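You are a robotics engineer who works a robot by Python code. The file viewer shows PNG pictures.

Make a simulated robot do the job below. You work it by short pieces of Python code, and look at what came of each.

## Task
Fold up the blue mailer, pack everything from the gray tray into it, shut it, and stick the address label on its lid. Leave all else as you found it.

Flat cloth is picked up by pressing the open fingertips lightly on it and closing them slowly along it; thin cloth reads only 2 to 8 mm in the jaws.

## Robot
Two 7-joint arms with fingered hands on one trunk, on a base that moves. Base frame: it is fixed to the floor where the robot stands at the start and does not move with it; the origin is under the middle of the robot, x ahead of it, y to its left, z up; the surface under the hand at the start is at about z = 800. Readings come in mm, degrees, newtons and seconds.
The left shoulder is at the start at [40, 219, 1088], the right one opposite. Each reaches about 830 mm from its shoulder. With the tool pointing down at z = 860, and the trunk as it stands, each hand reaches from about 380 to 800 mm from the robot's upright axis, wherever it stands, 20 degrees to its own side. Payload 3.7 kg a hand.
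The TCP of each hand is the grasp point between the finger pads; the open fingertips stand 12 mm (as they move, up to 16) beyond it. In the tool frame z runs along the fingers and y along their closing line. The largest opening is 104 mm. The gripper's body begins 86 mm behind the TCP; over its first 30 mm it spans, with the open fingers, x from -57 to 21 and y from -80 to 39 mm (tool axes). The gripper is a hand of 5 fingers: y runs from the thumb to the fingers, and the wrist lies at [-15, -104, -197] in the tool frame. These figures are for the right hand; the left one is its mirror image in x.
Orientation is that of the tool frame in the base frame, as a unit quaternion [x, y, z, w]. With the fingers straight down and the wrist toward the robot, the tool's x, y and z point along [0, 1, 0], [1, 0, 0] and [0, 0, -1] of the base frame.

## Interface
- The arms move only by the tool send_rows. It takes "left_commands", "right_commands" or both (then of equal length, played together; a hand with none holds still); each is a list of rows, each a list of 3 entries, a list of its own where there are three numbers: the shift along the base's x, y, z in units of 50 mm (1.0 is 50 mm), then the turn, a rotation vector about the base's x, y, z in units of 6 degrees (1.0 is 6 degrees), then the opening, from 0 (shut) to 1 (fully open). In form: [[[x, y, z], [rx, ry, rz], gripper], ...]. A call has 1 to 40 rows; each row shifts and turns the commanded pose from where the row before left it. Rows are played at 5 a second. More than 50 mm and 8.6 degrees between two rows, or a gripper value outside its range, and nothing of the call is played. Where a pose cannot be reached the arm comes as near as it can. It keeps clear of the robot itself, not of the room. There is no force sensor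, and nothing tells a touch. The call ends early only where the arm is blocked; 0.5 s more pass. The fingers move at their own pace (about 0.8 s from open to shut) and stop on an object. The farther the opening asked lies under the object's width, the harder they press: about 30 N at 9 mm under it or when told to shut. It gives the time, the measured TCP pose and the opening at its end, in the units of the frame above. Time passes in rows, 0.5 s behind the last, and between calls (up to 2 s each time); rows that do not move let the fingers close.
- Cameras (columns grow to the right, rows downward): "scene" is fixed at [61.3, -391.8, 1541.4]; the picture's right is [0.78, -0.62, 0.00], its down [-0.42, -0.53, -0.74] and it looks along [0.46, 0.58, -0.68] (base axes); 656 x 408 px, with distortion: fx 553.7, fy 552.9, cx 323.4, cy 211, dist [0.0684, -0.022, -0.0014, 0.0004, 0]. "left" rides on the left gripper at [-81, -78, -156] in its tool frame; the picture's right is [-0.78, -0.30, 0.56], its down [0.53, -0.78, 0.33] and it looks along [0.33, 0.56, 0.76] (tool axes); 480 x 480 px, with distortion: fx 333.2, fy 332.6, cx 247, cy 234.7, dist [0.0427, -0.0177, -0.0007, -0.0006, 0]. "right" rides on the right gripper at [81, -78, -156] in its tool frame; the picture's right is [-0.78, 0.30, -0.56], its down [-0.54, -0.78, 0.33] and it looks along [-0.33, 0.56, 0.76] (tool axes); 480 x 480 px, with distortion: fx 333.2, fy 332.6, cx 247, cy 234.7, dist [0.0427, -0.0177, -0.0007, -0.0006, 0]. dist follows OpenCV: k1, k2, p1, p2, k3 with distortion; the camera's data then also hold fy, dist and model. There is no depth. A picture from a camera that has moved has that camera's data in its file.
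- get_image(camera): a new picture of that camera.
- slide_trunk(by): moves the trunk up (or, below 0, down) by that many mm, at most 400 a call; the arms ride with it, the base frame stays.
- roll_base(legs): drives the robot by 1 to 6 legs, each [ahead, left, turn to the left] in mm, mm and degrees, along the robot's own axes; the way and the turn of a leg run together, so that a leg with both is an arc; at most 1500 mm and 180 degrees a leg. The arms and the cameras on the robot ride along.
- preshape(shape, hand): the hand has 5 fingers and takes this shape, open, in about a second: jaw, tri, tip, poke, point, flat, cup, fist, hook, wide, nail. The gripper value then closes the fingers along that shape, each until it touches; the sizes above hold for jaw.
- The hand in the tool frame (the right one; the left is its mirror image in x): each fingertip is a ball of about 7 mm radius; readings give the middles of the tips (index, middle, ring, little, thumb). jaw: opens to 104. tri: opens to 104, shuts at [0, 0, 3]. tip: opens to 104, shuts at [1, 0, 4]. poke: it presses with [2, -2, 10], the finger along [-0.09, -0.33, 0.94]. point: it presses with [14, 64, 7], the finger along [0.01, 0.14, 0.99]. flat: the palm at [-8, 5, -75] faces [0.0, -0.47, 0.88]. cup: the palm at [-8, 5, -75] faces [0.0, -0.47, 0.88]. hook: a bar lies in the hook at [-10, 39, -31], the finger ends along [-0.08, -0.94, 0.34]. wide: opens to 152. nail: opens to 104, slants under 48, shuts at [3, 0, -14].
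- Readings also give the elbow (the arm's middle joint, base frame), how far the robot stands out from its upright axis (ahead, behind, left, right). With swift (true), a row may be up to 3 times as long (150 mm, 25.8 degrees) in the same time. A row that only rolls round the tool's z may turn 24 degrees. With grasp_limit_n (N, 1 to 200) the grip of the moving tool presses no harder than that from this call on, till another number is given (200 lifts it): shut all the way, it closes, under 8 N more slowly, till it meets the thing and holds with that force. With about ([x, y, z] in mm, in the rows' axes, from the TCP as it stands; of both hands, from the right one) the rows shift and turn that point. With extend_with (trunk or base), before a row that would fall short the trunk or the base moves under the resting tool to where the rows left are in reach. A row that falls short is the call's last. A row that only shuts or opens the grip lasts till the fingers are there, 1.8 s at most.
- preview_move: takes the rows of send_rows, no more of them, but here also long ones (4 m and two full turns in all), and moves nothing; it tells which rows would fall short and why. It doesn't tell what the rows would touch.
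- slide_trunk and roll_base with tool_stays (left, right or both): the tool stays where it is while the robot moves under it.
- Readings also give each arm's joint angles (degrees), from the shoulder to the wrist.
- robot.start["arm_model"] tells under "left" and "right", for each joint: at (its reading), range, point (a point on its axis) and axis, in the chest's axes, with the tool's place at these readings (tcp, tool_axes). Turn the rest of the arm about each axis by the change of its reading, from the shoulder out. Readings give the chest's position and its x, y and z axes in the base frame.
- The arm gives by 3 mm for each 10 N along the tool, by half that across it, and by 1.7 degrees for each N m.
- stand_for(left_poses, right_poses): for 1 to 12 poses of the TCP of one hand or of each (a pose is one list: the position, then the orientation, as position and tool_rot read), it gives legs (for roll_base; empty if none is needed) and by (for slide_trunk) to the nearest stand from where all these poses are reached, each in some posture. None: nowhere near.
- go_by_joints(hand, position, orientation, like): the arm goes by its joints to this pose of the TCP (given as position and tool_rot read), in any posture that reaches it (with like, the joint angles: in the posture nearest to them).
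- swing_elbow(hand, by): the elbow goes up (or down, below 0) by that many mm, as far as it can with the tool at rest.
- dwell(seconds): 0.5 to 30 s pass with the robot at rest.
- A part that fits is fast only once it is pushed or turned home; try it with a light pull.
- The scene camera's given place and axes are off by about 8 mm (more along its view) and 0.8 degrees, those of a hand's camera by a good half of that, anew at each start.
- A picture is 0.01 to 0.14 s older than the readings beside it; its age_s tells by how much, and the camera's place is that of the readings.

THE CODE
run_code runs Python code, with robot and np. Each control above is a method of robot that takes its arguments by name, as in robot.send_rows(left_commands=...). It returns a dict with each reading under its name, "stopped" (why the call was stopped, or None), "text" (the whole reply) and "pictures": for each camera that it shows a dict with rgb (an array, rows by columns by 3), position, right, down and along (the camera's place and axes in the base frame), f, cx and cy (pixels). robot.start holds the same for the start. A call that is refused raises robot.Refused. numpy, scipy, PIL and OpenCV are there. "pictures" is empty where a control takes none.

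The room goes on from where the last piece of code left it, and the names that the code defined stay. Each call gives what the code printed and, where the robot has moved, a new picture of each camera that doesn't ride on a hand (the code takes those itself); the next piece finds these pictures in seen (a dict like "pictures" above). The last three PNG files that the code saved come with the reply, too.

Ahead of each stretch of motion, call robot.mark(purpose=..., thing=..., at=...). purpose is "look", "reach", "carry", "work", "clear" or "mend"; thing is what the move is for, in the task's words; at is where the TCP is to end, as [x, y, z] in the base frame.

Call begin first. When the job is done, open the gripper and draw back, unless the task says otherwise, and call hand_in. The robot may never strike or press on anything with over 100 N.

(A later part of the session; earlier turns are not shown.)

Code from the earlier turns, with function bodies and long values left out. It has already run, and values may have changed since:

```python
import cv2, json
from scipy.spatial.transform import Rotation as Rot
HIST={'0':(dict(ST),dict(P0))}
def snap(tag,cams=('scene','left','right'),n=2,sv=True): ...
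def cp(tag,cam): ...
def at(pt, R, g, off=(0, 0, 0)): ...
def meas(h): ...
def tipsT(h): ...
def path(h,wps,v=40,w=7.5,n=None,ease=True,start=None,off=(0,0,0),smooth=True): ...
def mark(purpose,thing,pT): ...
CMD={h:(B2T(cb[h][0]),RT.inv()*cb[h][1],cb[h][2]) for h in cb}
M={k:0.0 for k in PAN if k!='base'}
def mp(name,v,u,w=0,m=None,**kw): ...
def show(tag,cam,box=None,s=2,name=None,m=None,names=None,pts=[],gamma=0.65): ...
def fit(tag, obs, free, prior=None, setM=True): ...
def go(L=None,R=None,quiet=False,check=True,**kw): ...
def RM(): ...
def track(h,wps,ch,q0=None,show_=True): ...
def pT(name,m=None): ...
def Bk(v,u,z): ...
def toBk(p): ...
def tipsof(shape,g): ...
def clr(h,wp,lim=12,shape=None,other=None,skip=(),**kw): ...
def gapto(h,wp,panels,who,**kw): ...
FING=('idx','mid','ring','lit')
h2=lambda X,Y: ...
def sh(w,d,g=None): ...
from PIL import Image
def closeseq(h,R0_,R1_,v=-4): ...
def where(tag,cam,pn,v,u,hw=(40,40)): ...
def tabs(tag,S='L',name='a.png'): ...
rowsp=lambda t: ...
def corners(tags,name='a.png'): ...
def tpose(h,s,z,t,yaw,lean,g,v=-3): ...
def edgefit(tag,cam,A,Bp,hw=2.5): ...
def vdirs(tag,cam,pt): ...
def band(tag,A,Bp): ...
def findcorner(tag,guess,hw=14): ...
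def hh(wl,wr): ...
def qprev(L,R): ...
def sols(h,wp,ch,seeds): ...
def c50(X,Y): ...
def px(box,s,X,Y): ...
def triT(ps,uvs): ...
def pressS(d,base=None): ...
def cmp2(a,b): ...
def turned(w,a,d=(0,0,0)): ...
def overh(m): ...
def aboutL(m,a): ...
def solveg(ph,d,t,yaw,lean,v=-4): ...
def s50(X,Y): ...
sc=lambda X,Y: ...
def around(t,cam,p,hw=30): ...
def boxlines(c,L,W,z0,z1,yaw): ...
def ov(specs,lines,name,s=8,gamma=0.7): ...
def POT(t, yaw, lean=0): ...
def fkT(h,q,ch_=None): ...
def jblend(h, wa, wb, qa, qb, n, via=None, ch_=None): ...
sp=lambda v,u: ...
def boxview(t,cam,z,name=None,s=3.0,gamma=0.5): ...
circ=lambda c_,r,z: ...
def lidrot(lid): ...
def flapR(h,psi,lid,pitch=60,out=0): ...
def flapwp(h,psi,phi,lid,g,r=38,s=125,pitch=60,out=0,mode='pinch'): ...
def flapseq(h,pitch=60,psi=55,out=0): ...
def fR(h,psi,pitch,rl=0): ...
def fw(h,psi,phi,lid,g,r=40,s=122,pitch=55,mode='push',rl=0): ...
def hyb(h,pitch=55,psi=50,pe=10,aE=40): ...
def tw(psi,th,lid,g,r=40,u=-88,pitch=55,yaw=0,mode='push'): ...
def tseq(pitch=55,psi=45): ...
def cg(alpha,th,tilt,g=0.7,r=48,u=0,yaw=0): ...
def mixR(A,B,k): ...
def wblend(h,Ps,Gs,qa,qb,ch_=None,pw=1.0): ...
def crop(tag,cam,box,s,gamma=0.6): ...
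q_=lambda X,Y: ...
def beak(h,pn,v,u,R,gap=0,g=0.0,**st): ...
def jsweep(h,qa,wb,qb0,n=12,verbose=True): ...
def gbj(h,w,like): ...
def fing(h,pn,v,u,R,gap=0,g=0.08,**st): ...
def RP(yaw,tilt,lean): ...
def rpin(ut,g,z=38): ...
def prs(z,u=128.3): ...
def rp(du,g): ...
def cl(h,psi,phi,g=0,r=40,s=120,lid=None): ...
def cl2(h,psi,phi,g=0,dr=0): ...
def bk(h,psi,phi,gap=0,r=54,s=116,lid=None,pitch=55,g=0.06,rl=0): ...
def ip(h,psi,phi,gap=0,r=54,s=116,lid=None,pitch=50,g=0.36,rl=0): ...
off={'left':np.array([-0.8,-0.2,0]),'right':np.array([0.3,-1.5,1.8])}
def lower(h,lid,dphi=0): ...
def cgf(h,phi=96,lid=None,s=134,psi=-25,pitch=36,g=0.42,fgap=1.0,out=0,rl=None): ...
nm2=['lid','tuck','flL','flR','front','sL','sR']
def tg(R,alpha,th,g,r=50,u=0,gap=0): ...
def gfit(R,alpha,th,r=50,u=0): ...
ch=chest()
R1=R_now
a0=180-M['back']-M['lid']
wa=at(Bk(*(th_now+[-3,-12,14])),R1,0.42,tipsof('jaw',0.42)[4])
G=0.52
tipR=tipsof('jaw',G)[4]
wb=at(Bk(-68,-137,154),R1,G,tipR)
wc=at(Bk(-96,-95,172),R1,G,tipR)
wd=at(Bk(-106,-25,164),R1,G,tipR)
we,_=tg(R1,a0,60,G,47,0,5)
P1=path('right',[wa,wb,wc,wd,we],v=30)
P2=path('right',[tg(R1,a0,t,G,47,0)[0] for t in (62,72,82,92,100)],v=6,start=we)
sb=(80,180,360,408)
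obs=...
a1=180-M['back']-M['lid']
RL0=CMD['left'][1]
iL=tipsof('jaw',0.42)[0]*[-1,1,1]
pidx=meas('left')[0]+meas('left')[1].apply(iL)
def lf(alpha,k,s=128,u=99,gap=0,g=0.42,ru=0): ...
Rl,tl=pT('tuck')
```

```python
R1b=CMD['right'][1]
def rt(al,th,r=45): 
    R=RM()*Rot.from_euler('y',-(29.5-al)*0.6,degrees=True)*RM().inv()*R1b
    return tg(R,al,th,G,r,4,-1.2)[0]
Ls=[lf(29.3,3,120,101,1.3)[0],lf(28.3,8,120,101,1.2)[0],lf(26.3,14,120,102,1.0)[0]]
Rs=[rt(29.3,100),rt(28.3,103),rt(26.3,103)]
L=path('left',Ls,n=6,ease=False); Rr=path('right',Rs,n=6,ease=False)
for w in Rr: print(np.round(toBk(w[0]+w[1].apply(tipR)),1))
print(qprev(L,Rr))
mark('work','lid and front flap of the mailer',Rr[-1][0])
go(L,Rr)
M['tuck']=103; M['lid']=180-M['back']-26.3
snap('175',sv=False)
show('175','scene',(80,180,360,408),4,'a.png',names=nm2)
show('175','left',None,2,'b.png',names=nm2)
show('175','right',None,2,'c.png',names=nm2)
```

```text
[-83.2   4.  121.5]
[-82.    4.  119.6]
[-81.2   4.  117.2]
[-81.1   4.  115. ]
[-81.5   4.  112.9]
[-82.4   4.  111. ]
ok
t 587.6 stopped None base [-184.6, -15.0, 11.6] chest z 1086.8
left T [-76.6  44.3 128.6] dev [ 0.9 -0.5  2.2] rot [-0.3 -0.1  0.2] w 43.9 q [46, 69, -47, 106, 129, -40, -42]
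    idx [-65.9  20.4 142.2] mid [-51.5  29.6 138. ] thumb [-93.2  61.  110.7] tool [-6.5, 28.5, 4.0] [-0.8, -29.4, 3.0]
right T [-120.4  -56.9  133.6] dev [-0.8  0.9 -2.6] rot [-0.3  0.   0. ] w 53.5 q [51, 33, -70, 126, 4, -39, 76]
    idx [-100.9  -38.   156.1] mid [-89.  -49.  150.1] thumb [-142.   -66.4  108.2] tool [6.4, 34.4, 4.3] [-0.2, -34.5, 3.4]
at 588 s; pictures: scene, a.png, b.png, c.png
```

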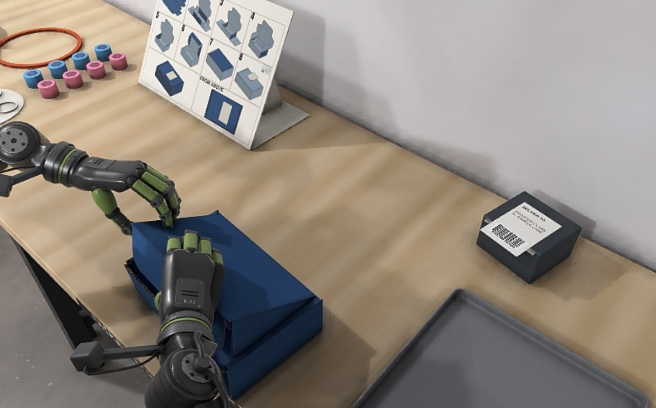

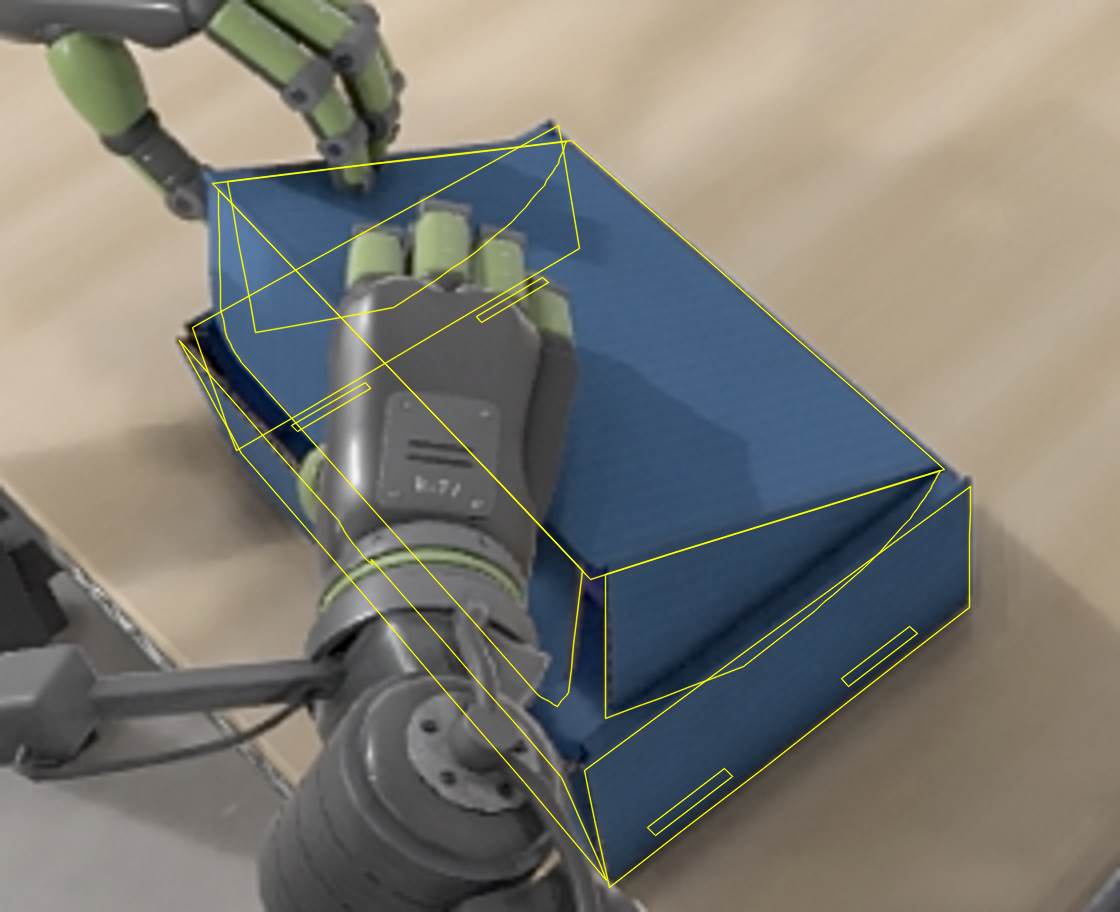

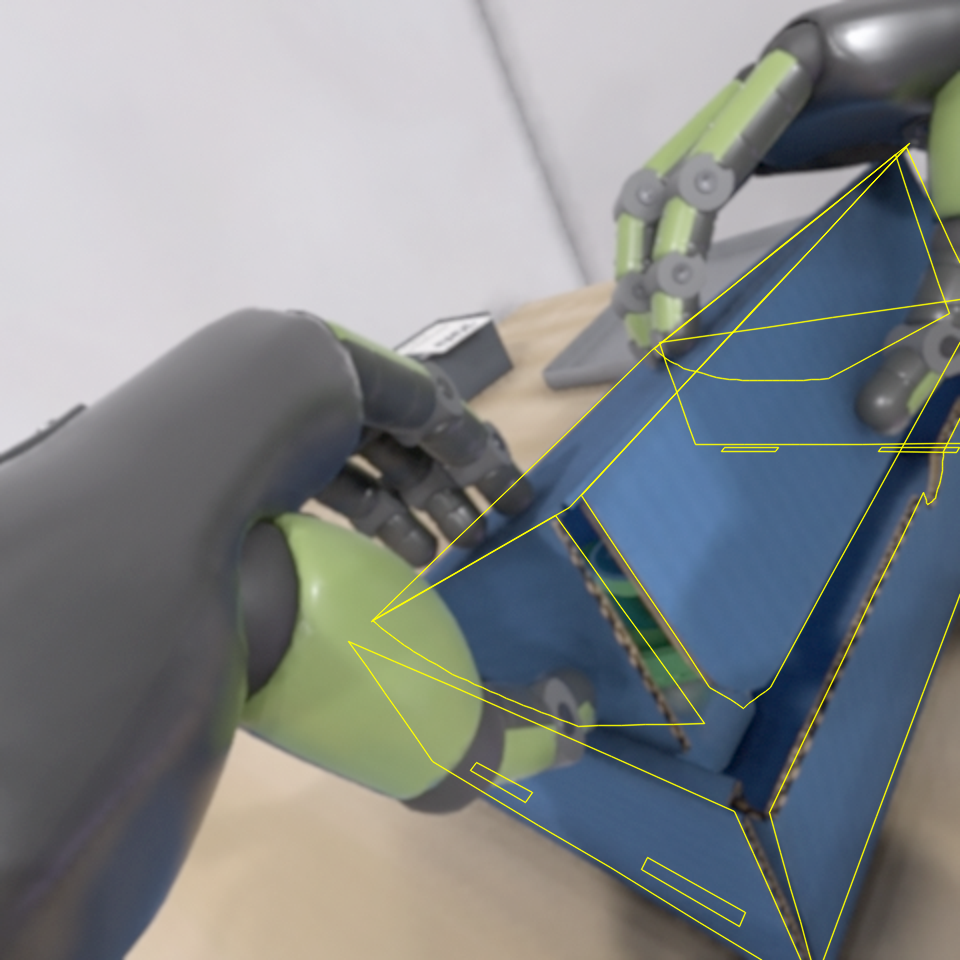

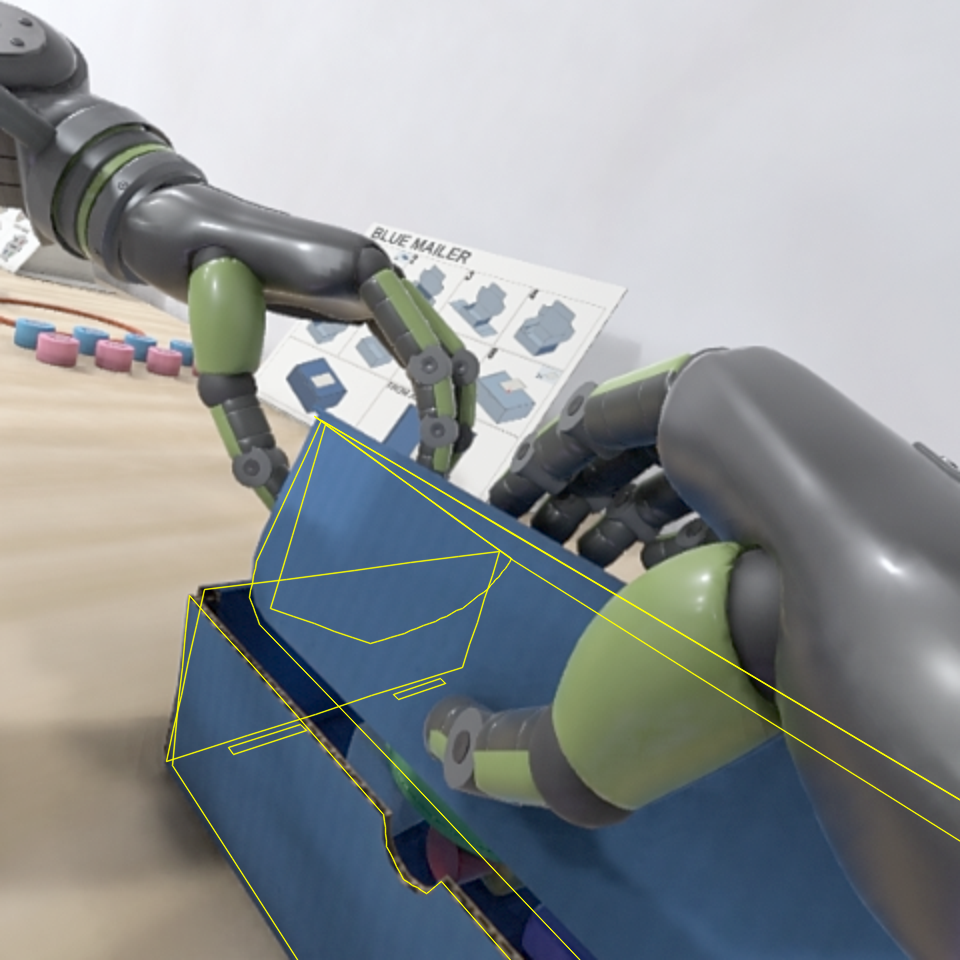

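```python
Ls=[lf(24,20,121,102,0.5)[0],lf(21.5,25,122,102,0.3)[0],lf(19.5,29,122,102,0)[0]]
Rs=[rt(24.5,102.5,44),rt(22,101.5,42),rt(20,100,40)]
L=path('left',Ls,n=6); Rr=path('right',Rs,n=6)
for w in Rr: print(np.round(toBk(w[0]+w[1].apply(tipR)),1),clr('right',w,10,skip=('tuck','lid')))
mark('work','lid and front flap of the mailer',Rr[-1][0])
go(L,Rr)
M['tuck']=100; M['lid']=180-M['back']-20
snap('176',sv=False)
show('176','scene',(80,180,360,408),4,'a.png',names=nm2)
show('176','left',None,2,'b.png',names=['front'])
show('176','right',None,2,'c.png',names=['lid'])
```

```text
[-82.8   4.  109.5] 
[-83.5   4.  106.9] 
[-84.2   4.  104. ] 
[-85.    4.  101.3] 
[-85.8   4.   99.1] 
[-86.3   4.   98.1] 
t 589.3 stopped None base [-184.6, -15.0, 11.6] chest z 1086.8
left T [-84.9  48.3 120.5] dev [ 1.  -0.4  0.9] rot [-0.1  0.1  0.3] w 44.1 q [55, 70, -53, 112, 107, -44, -26]
    idx [-73.5  20.6 128.2] mid [-60.   31.6 126.5] thumb [-101.    69.2  107. ] tool [-6.4, 30.0, 4.1] [-0.8, -29.4, 3.0]
right T [-124.4  -57.1  122.1] dev [ 0.8 -0.1 -2.5] rot [-0.2  0.1  0. ] w 54.7 q [46, 33, -69, 126, -3, -37, 75]
    idx [-106.3  -38.1  145.7] mid [-94.  -49.1 140.5] thumb [-146.1  -67.9   95.6] tool [6.4, 34.4, 4.3] [0.5, -35.8, 2.0]
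at 589 s; pictures: scene, a.png, b.png, c.png
```

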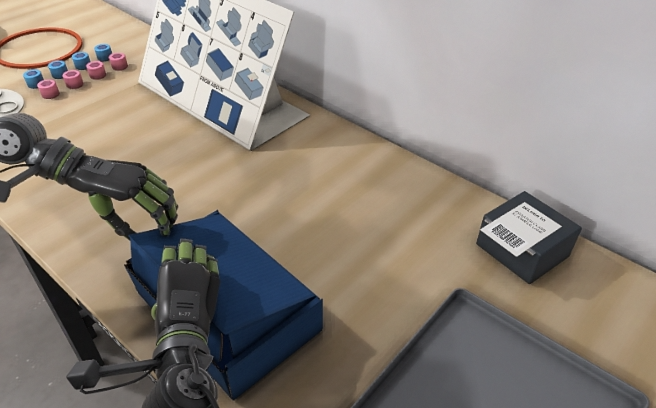

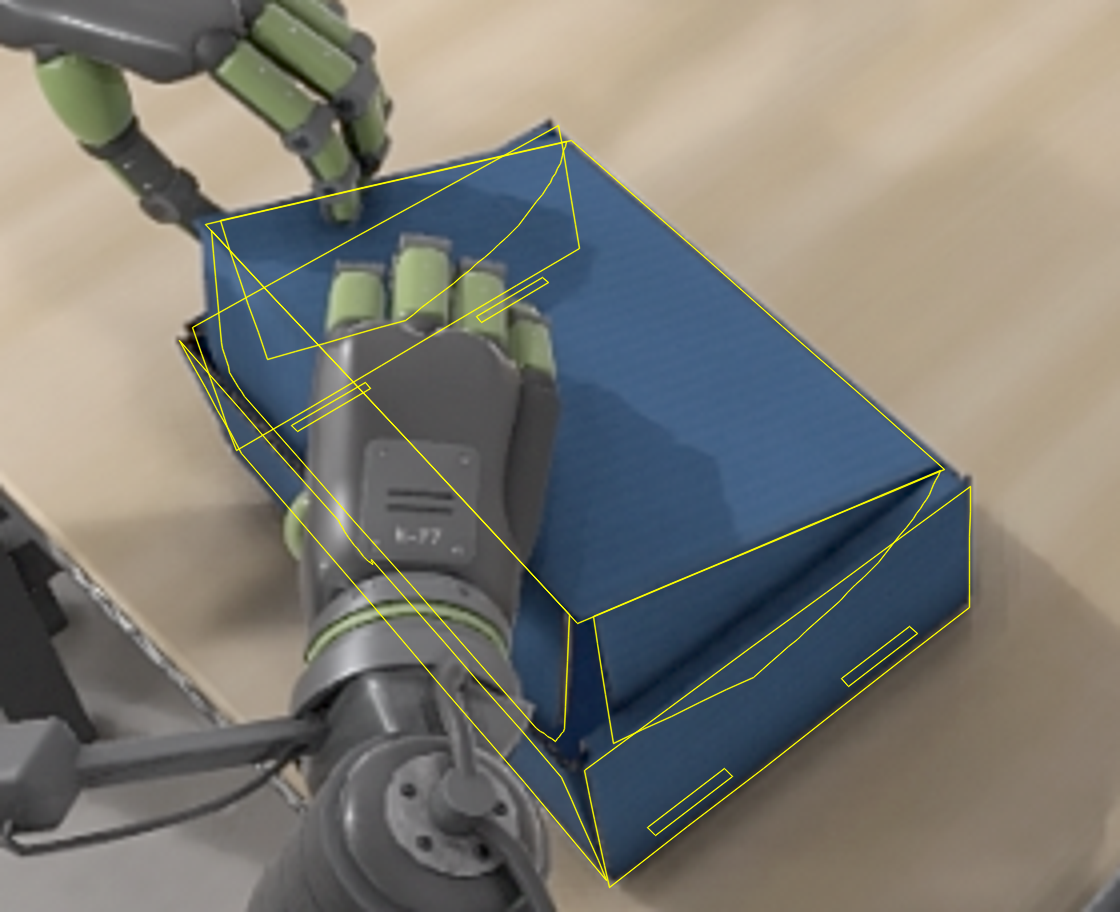

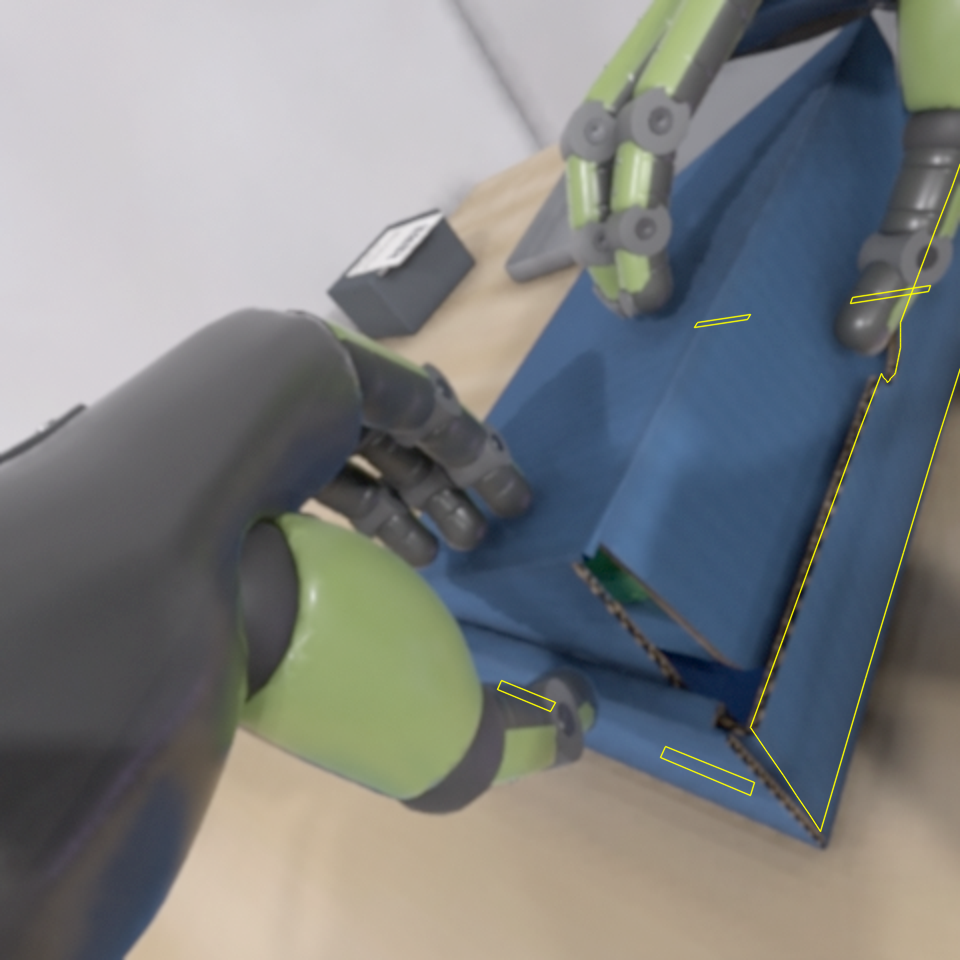

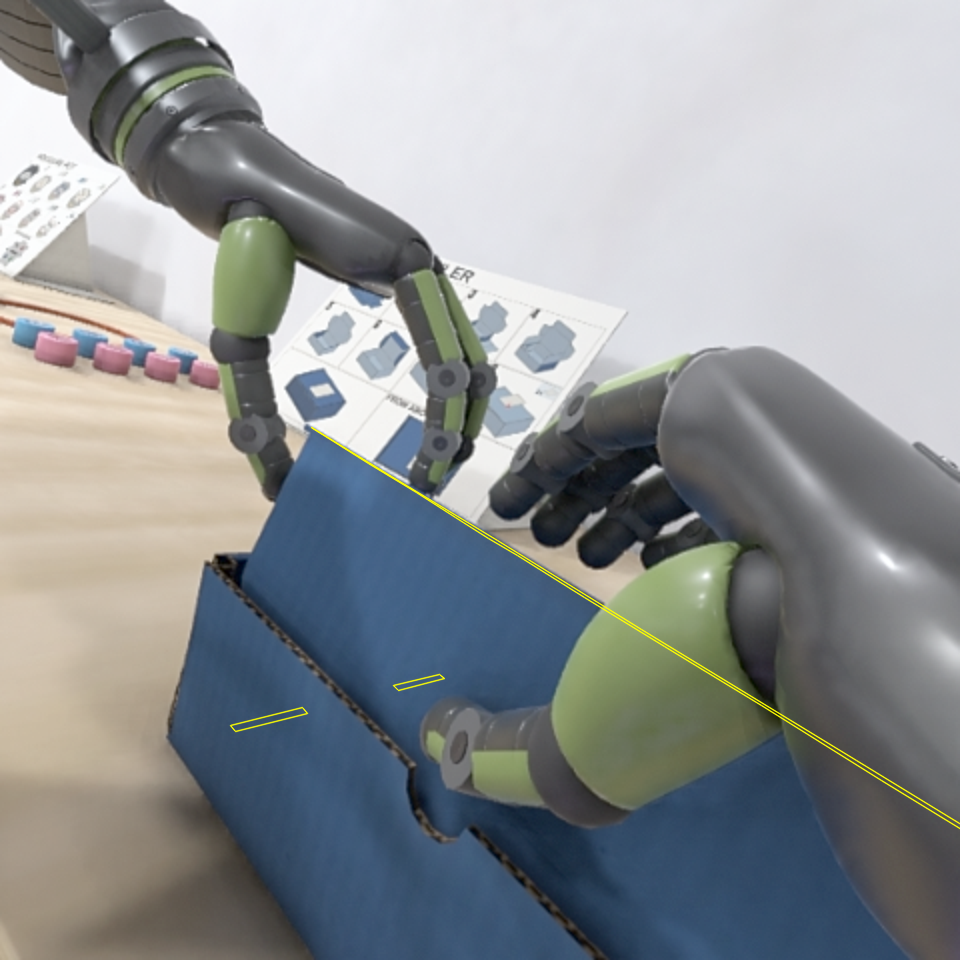

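```python
c=CMD['right']
r1=sh(c,RM().apply([-7,0,4])); r2=sh(c,RM().apply([-14,-6,30])); r3=sh(c,RM().apply([0,-60,70])); r4=sh(c,RM().apply([45,-150,85]))
Rr=path('right',[r1],n=2,ease=False)+path('right',[r2,r3,r4],v=28,start=r1)
Ls=[lf(15,34,122,102,0)[0],lf(10,38,122,102,0)[0],lf(5,40,122,102,0)[0]]
L=[CMD['left']]*3+path('left',Ls,n=len(Rr)-3)
print(len(Rr),qprev(L,Rr))
for w in Rr[:5]: print(clr('right',w,10))
mark('work','lid of the mailer',L[-1][0])
go(L,Rr)
M['tuck']=88; M['lid']=180-M['back']-5.5
snap('177',sv=False)
show('177','scene',(80,180,360,408),4,'a.png',names=['lid','front'])
show('177','left',None,2,'b.png',names=['front'])
show('177','right',None,2,'c.png',names=['lid'])
```

```text
11 ok
tuck:th6 3
tuck:th6 6



t 592.8 stopped None base [-184.6, -15.0, 11.6] chest z 1088.0
left T [-93.7  50.9  96.3] dev [0.4 0.1 1.5] rot [-0.  -0.3 -0. ] w 43.6 q [58, 69, -57, 117, 92, -48, -17]
    idx [-82.8  24.   98.1] mid [-69.1  33.2  99.8] thumb [-109.3   74.1   86.6] tool [-5.6, 28.2, 4.5] [-0.8, -29.4, 3.0]
right T [ -99.  -209.1  207.4] dev [ 0.9  2.4 -2.2] rot [-0.2  0.  -0. ] w 53.8 q [63, 65, -67, 131, 30, -16, 68]
    idx [ -81.  -190.2  231. ] mid [ -68.7 -201.2  225.9] thumb [-119.1 -219.1  180. ] tool [6.4, 34.4, 4.3] [-0.4, -35.2, 3.6]
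at 593 s; pictures: scene, a.png, b.png, c.png
```

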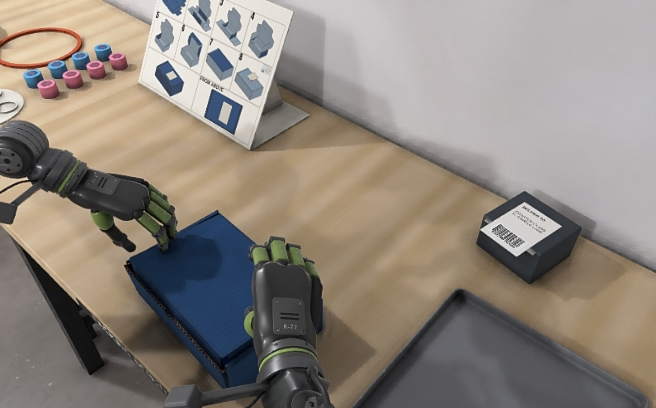

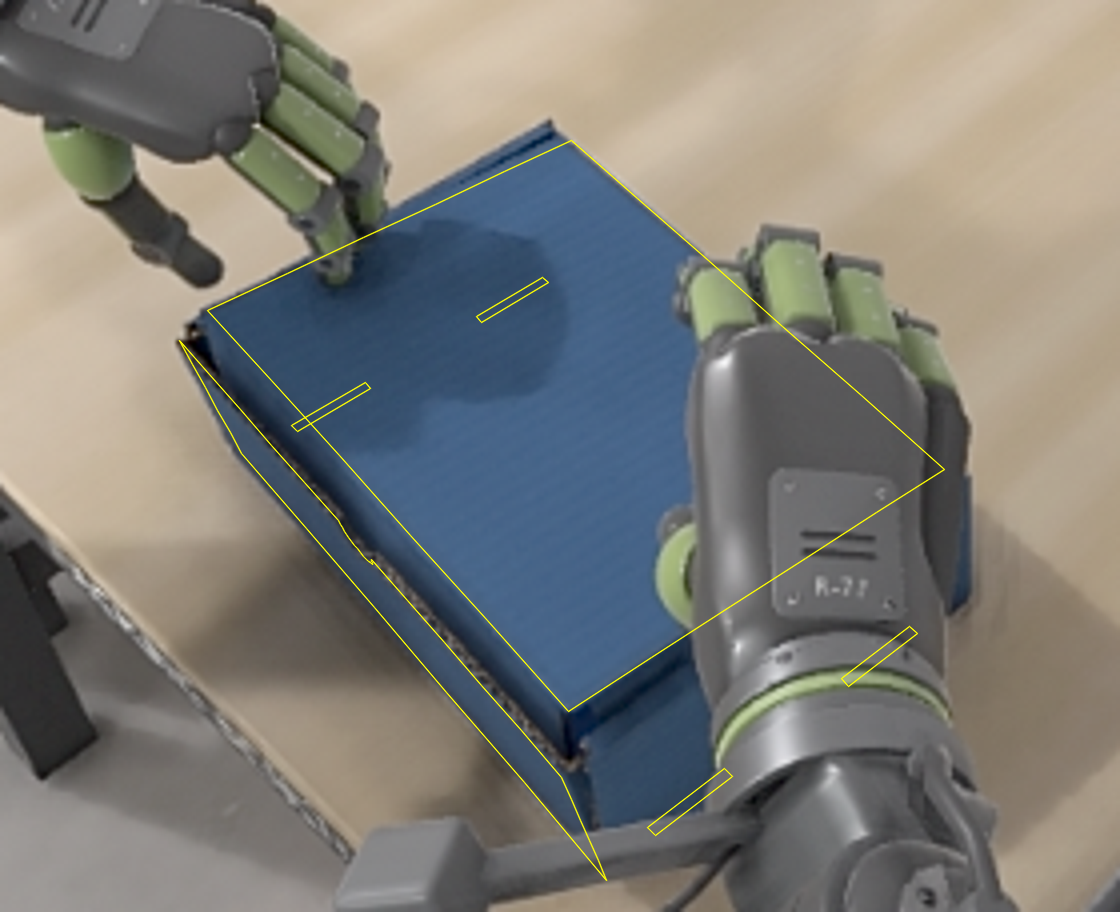

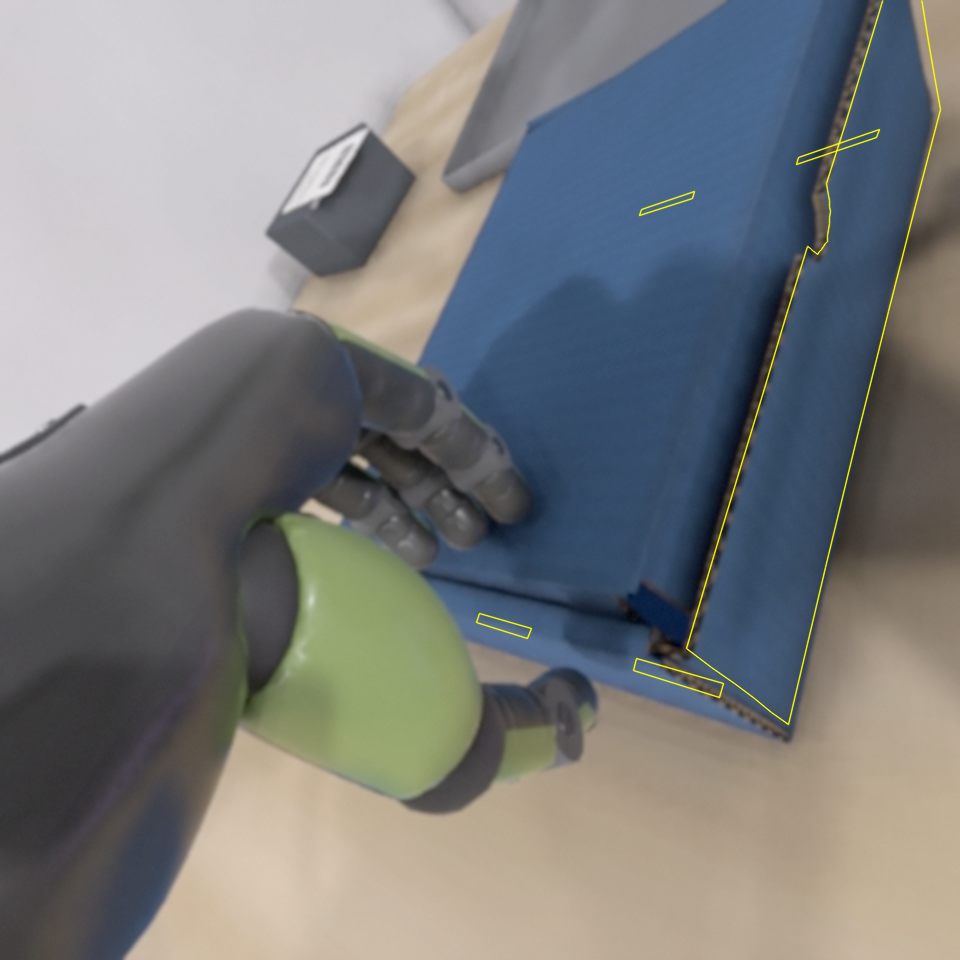

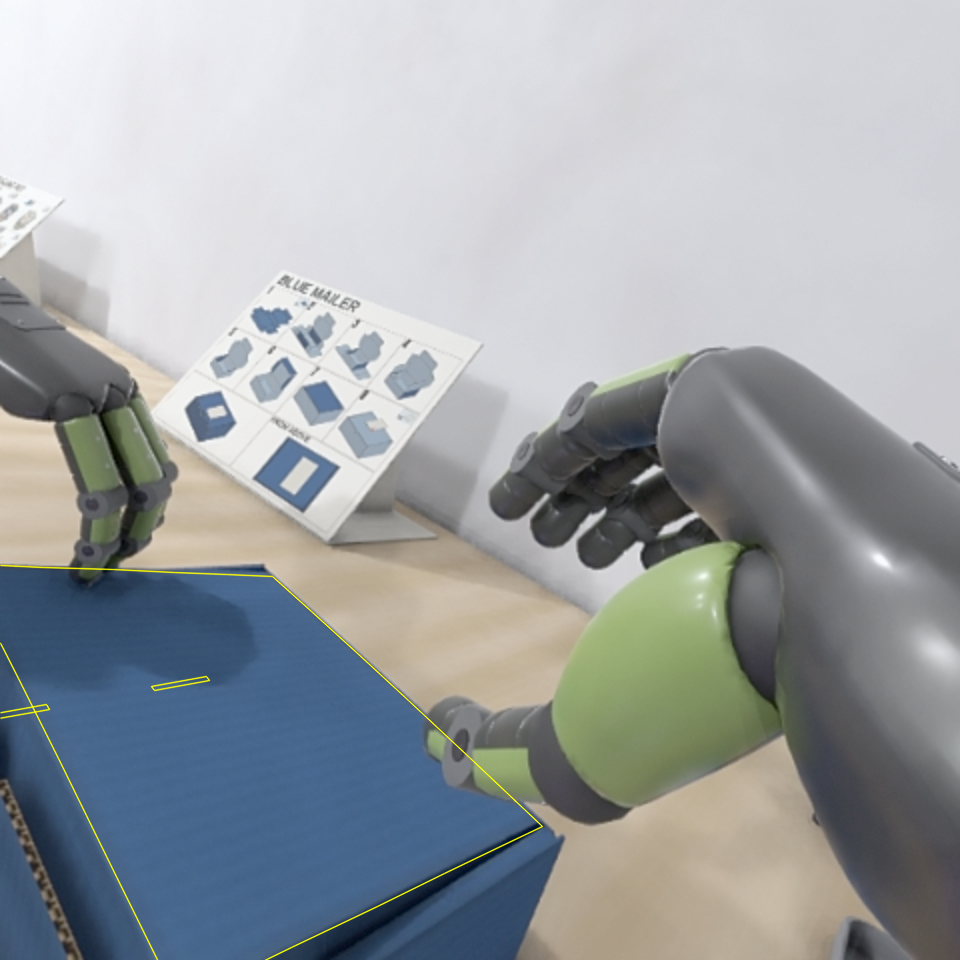

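```python
Ls=[lf(2,41,122,102,0)[0],lf(-1.5,42,122,102,0)[0]]
L=path('left',Ls,n=5)
mark('work','lid of the mailer',L[-1][0])
go(L,None)
M['lid']=180-M['back']-0
snap('178',sv=False)
show('178','scene',(80,180,360,408),4,'a.png',names=['lid','front'])
show('178','left',None,2,'b.png',names=['front'])
show('178','right',None,2,'c.png',names=['lid'])
```

```text
t 594.1 stopped None base [-184.6, -14.9, 11.6] chest z 1087.6
left T [-92.8  52.   95.3] dev [ 2.7  0.9 13.4] rot [-1.6 -1.4  0.4] w 43.8 q [58, 70, -57, 118, 90, -47, -16]
    idx [-81.5  23.9  97.5] mid [-68.1  34.4  99.2] thumb [-108.4   75.1   85.4] tool [-6.0, 29.4, 4.4] [-0.8, -29.4, 3.0]
right T [-100.9 -209.2  207.1] dev [-0.9  2.4 -2.5] rot [-0.2 -0.2  0.1] w 53.8 q [63, 65, -67, 131, 29, -16, 69]
    idx [ -83.  -190.2  230.8] mid [ -70.6 -201.1  225.7] thumb [-120.8 -219.2  179.6] tool [6.4, 34.4, 4.3] [-0.4, -35.2, 3.6]
at 594 s; pictures: scene, a.png, b.png, c.png
```

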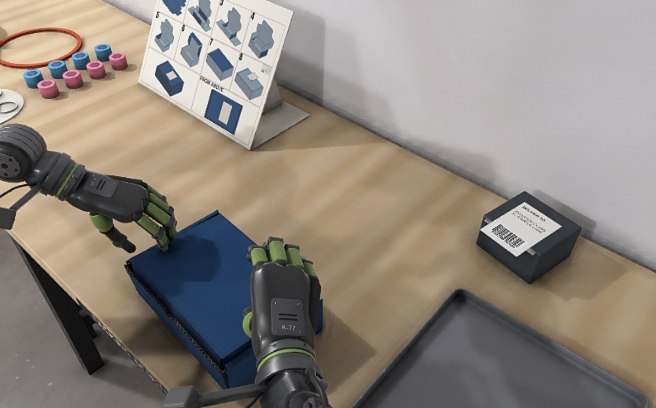

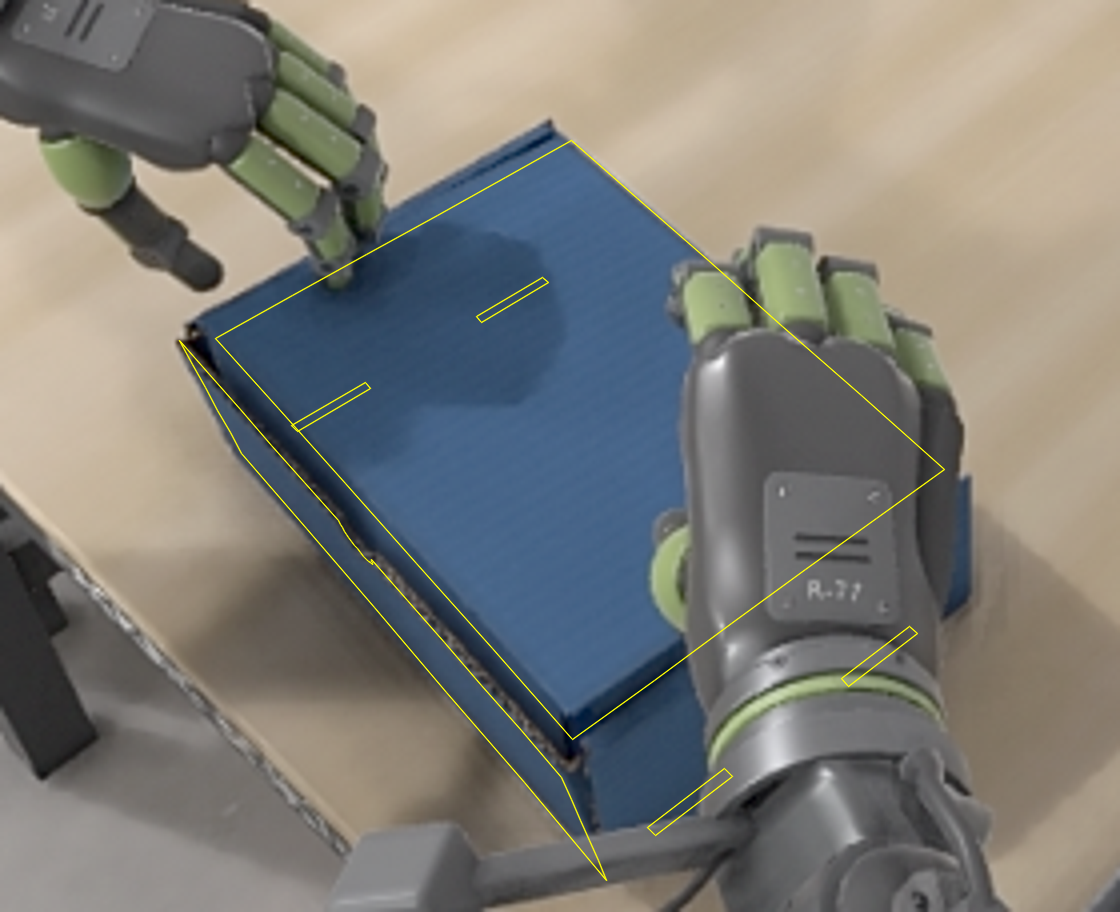

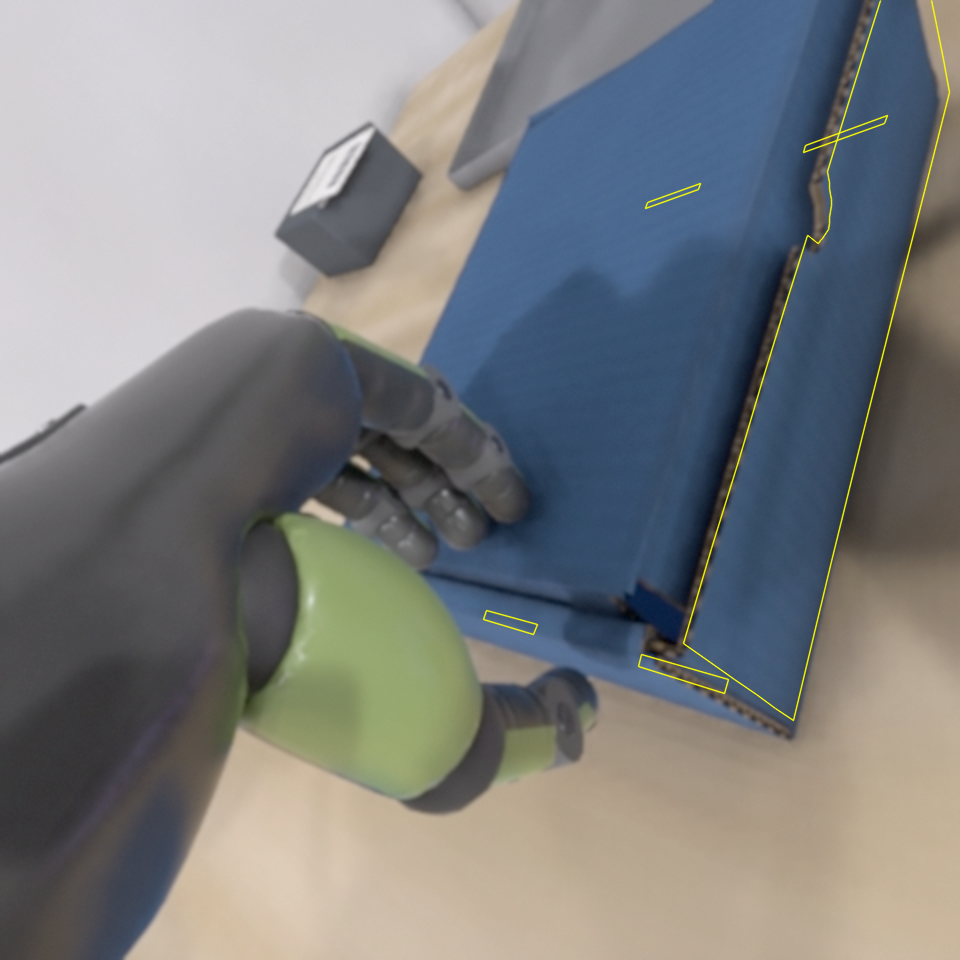

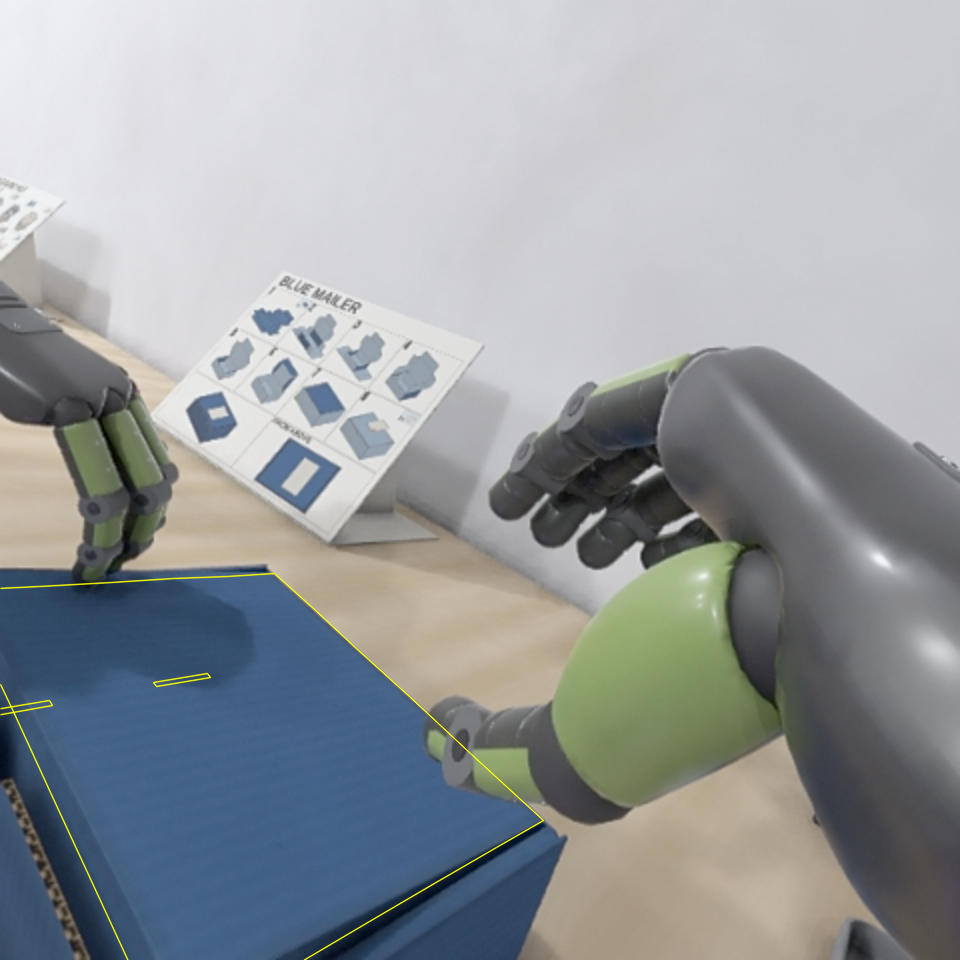

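```python
L=path('left',[lf(5,42,122,102,0)[0]],n=2,ease=False)
mark('mend','lid of the mailer',L[-1][0])
go(L,None)
snap('179',sv=False)
print(list(HIST)[-45:])
ims=[]
for t in ['172','173','174']:
    for c in ['left','right']:
        ims.append((255*(cp(t,c)['rgb']/255.)**0.55).astype(np.uint8))
Image.fromarray(np.vstack([np.hstack(ims[0::2]),np.hstack(ims[1::2])])).save('a.png')
```

```text
t 594.9 stopped None base [-184.6, -15.0, 11.6] chest z 1085.9
left T [-93.2  50.8  97.9] dev [ 0.9 -0.1  2.2] rot [-0.3 -0.3  0.1] w 42.5 q [62, 70, -60, 118, 90, -49, -15]
    idx [-83.7  24.2  99.1] mid [-68.6  33.  101. ] thumb [-108.9   74.2   88.8] tool [-6.6, 27.2, 4.1] [-0.8, -29.4, 3.0]
right T [ -98.9 -208.6  206.3] dev [ 1.   2.9 -3.3] rot [-0.2 -0.2  0. ] w 53.8 q [65, 65, -69, 131, 28, -16, 71]
    idx [ -81.  -189.7  230. ] mid [ -68.6 -200.7  224.9] thumb [-118.9 -218.6  178.8] tool [6.4, 34.4, 4.3] [-0.4, -35.2, 3.6]
['136', '137', '138', '139', '140', '141', '142', '143', '144', '145', '146', '147', '148', '149', '150', '151', '152', '153', '154', '155', '156', '157', '158', '159', '160', '161a', '161', '162', '163', '164', '165', '166', '167', '168', '169', '170', '171', '172', '173', '174', '175', '176', '177', '178', '179']
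at 595 s; pictures: scene, a.png
```

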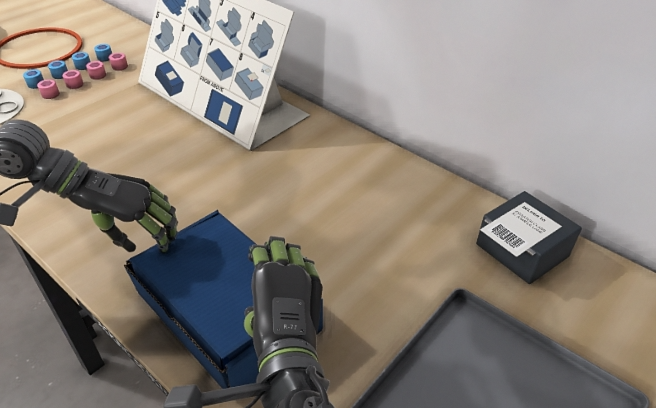

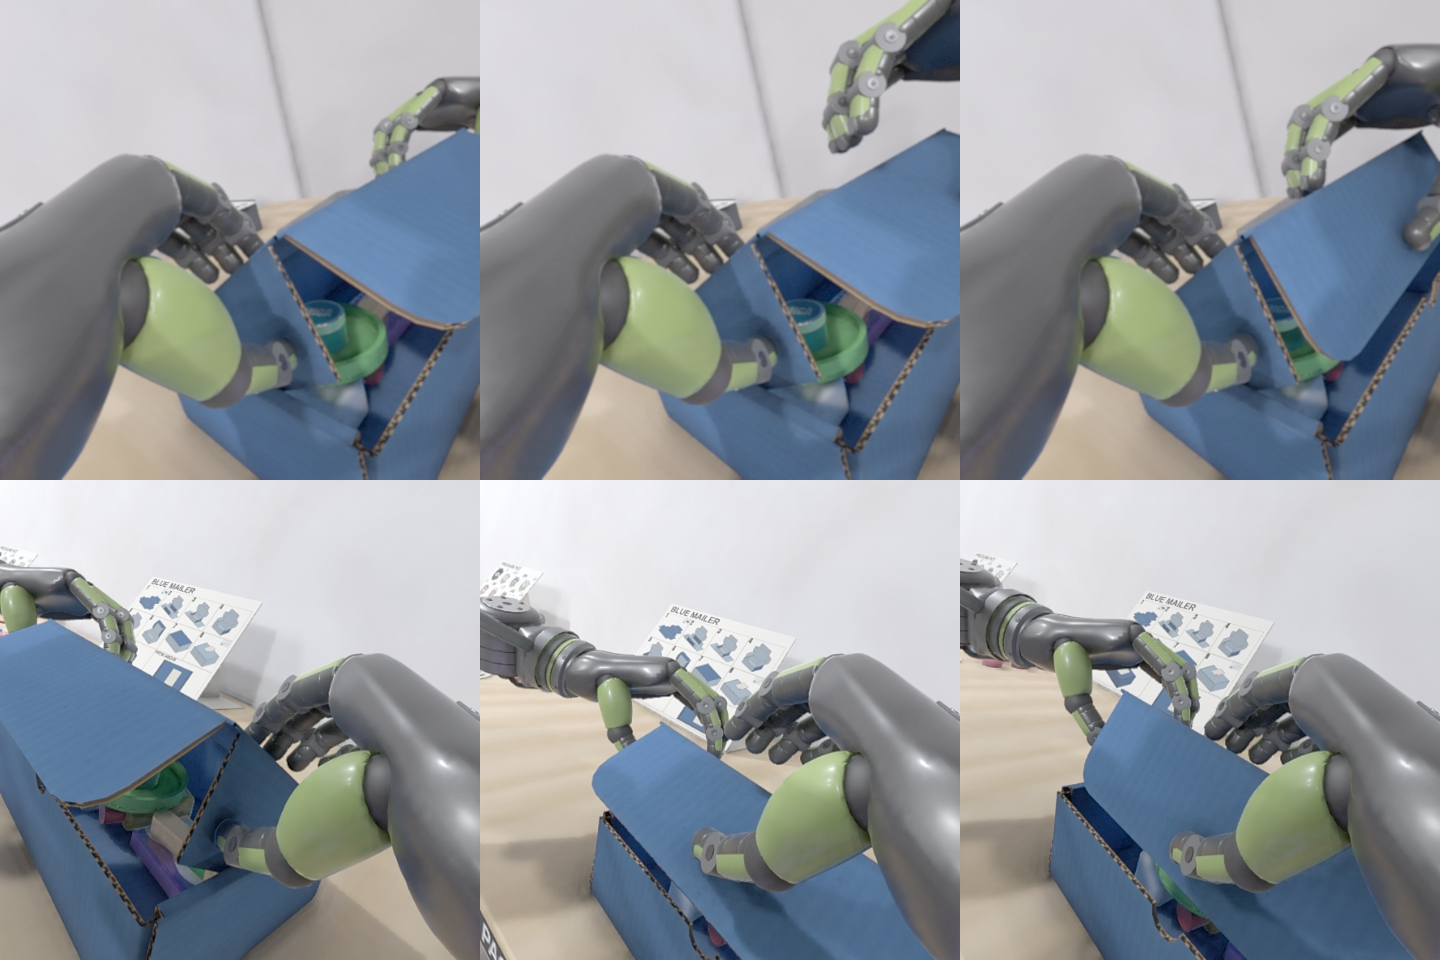

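```python
def sheet(tags,cam,name,nc=4,box=None,g=0.55,s=1):
    ims=[]
    for t in tags:
        try: im=(255*(cp(t,cam)['rgb']/255.)**g).astype(np.uint8)
        except Exception as e: continue
        if box: im=im[box[1]:box[3],box[0]:box[2]]
        im=cv2.resize(im,None,fx=s,fy=s,interpolation=cv2.INTER_CUBIC); cv2.putText(im,t,(5,20),0,0.7,(255,255,0),2); ims.append(im)
    while len(ims)%nc: ims.append(np.zeros_like(ims[0]))
    Image.fromarray(np.vstack([np.hstack(ims[i:i+nc]) for i in range(0,len(ims),nc)])).save(name)
tg_=[str(i) for i in range(157,172)]
sheet(tg_,'left','a.png',5,s=0.75); sheet(tg_,'right','b.png',5,s=0.75); sheet(tg_,'scene','c.png',5,box=(90,170,350,408),s=1.4)
```

```text
at 595 s; pictures: a.png, b.png, c.png
```

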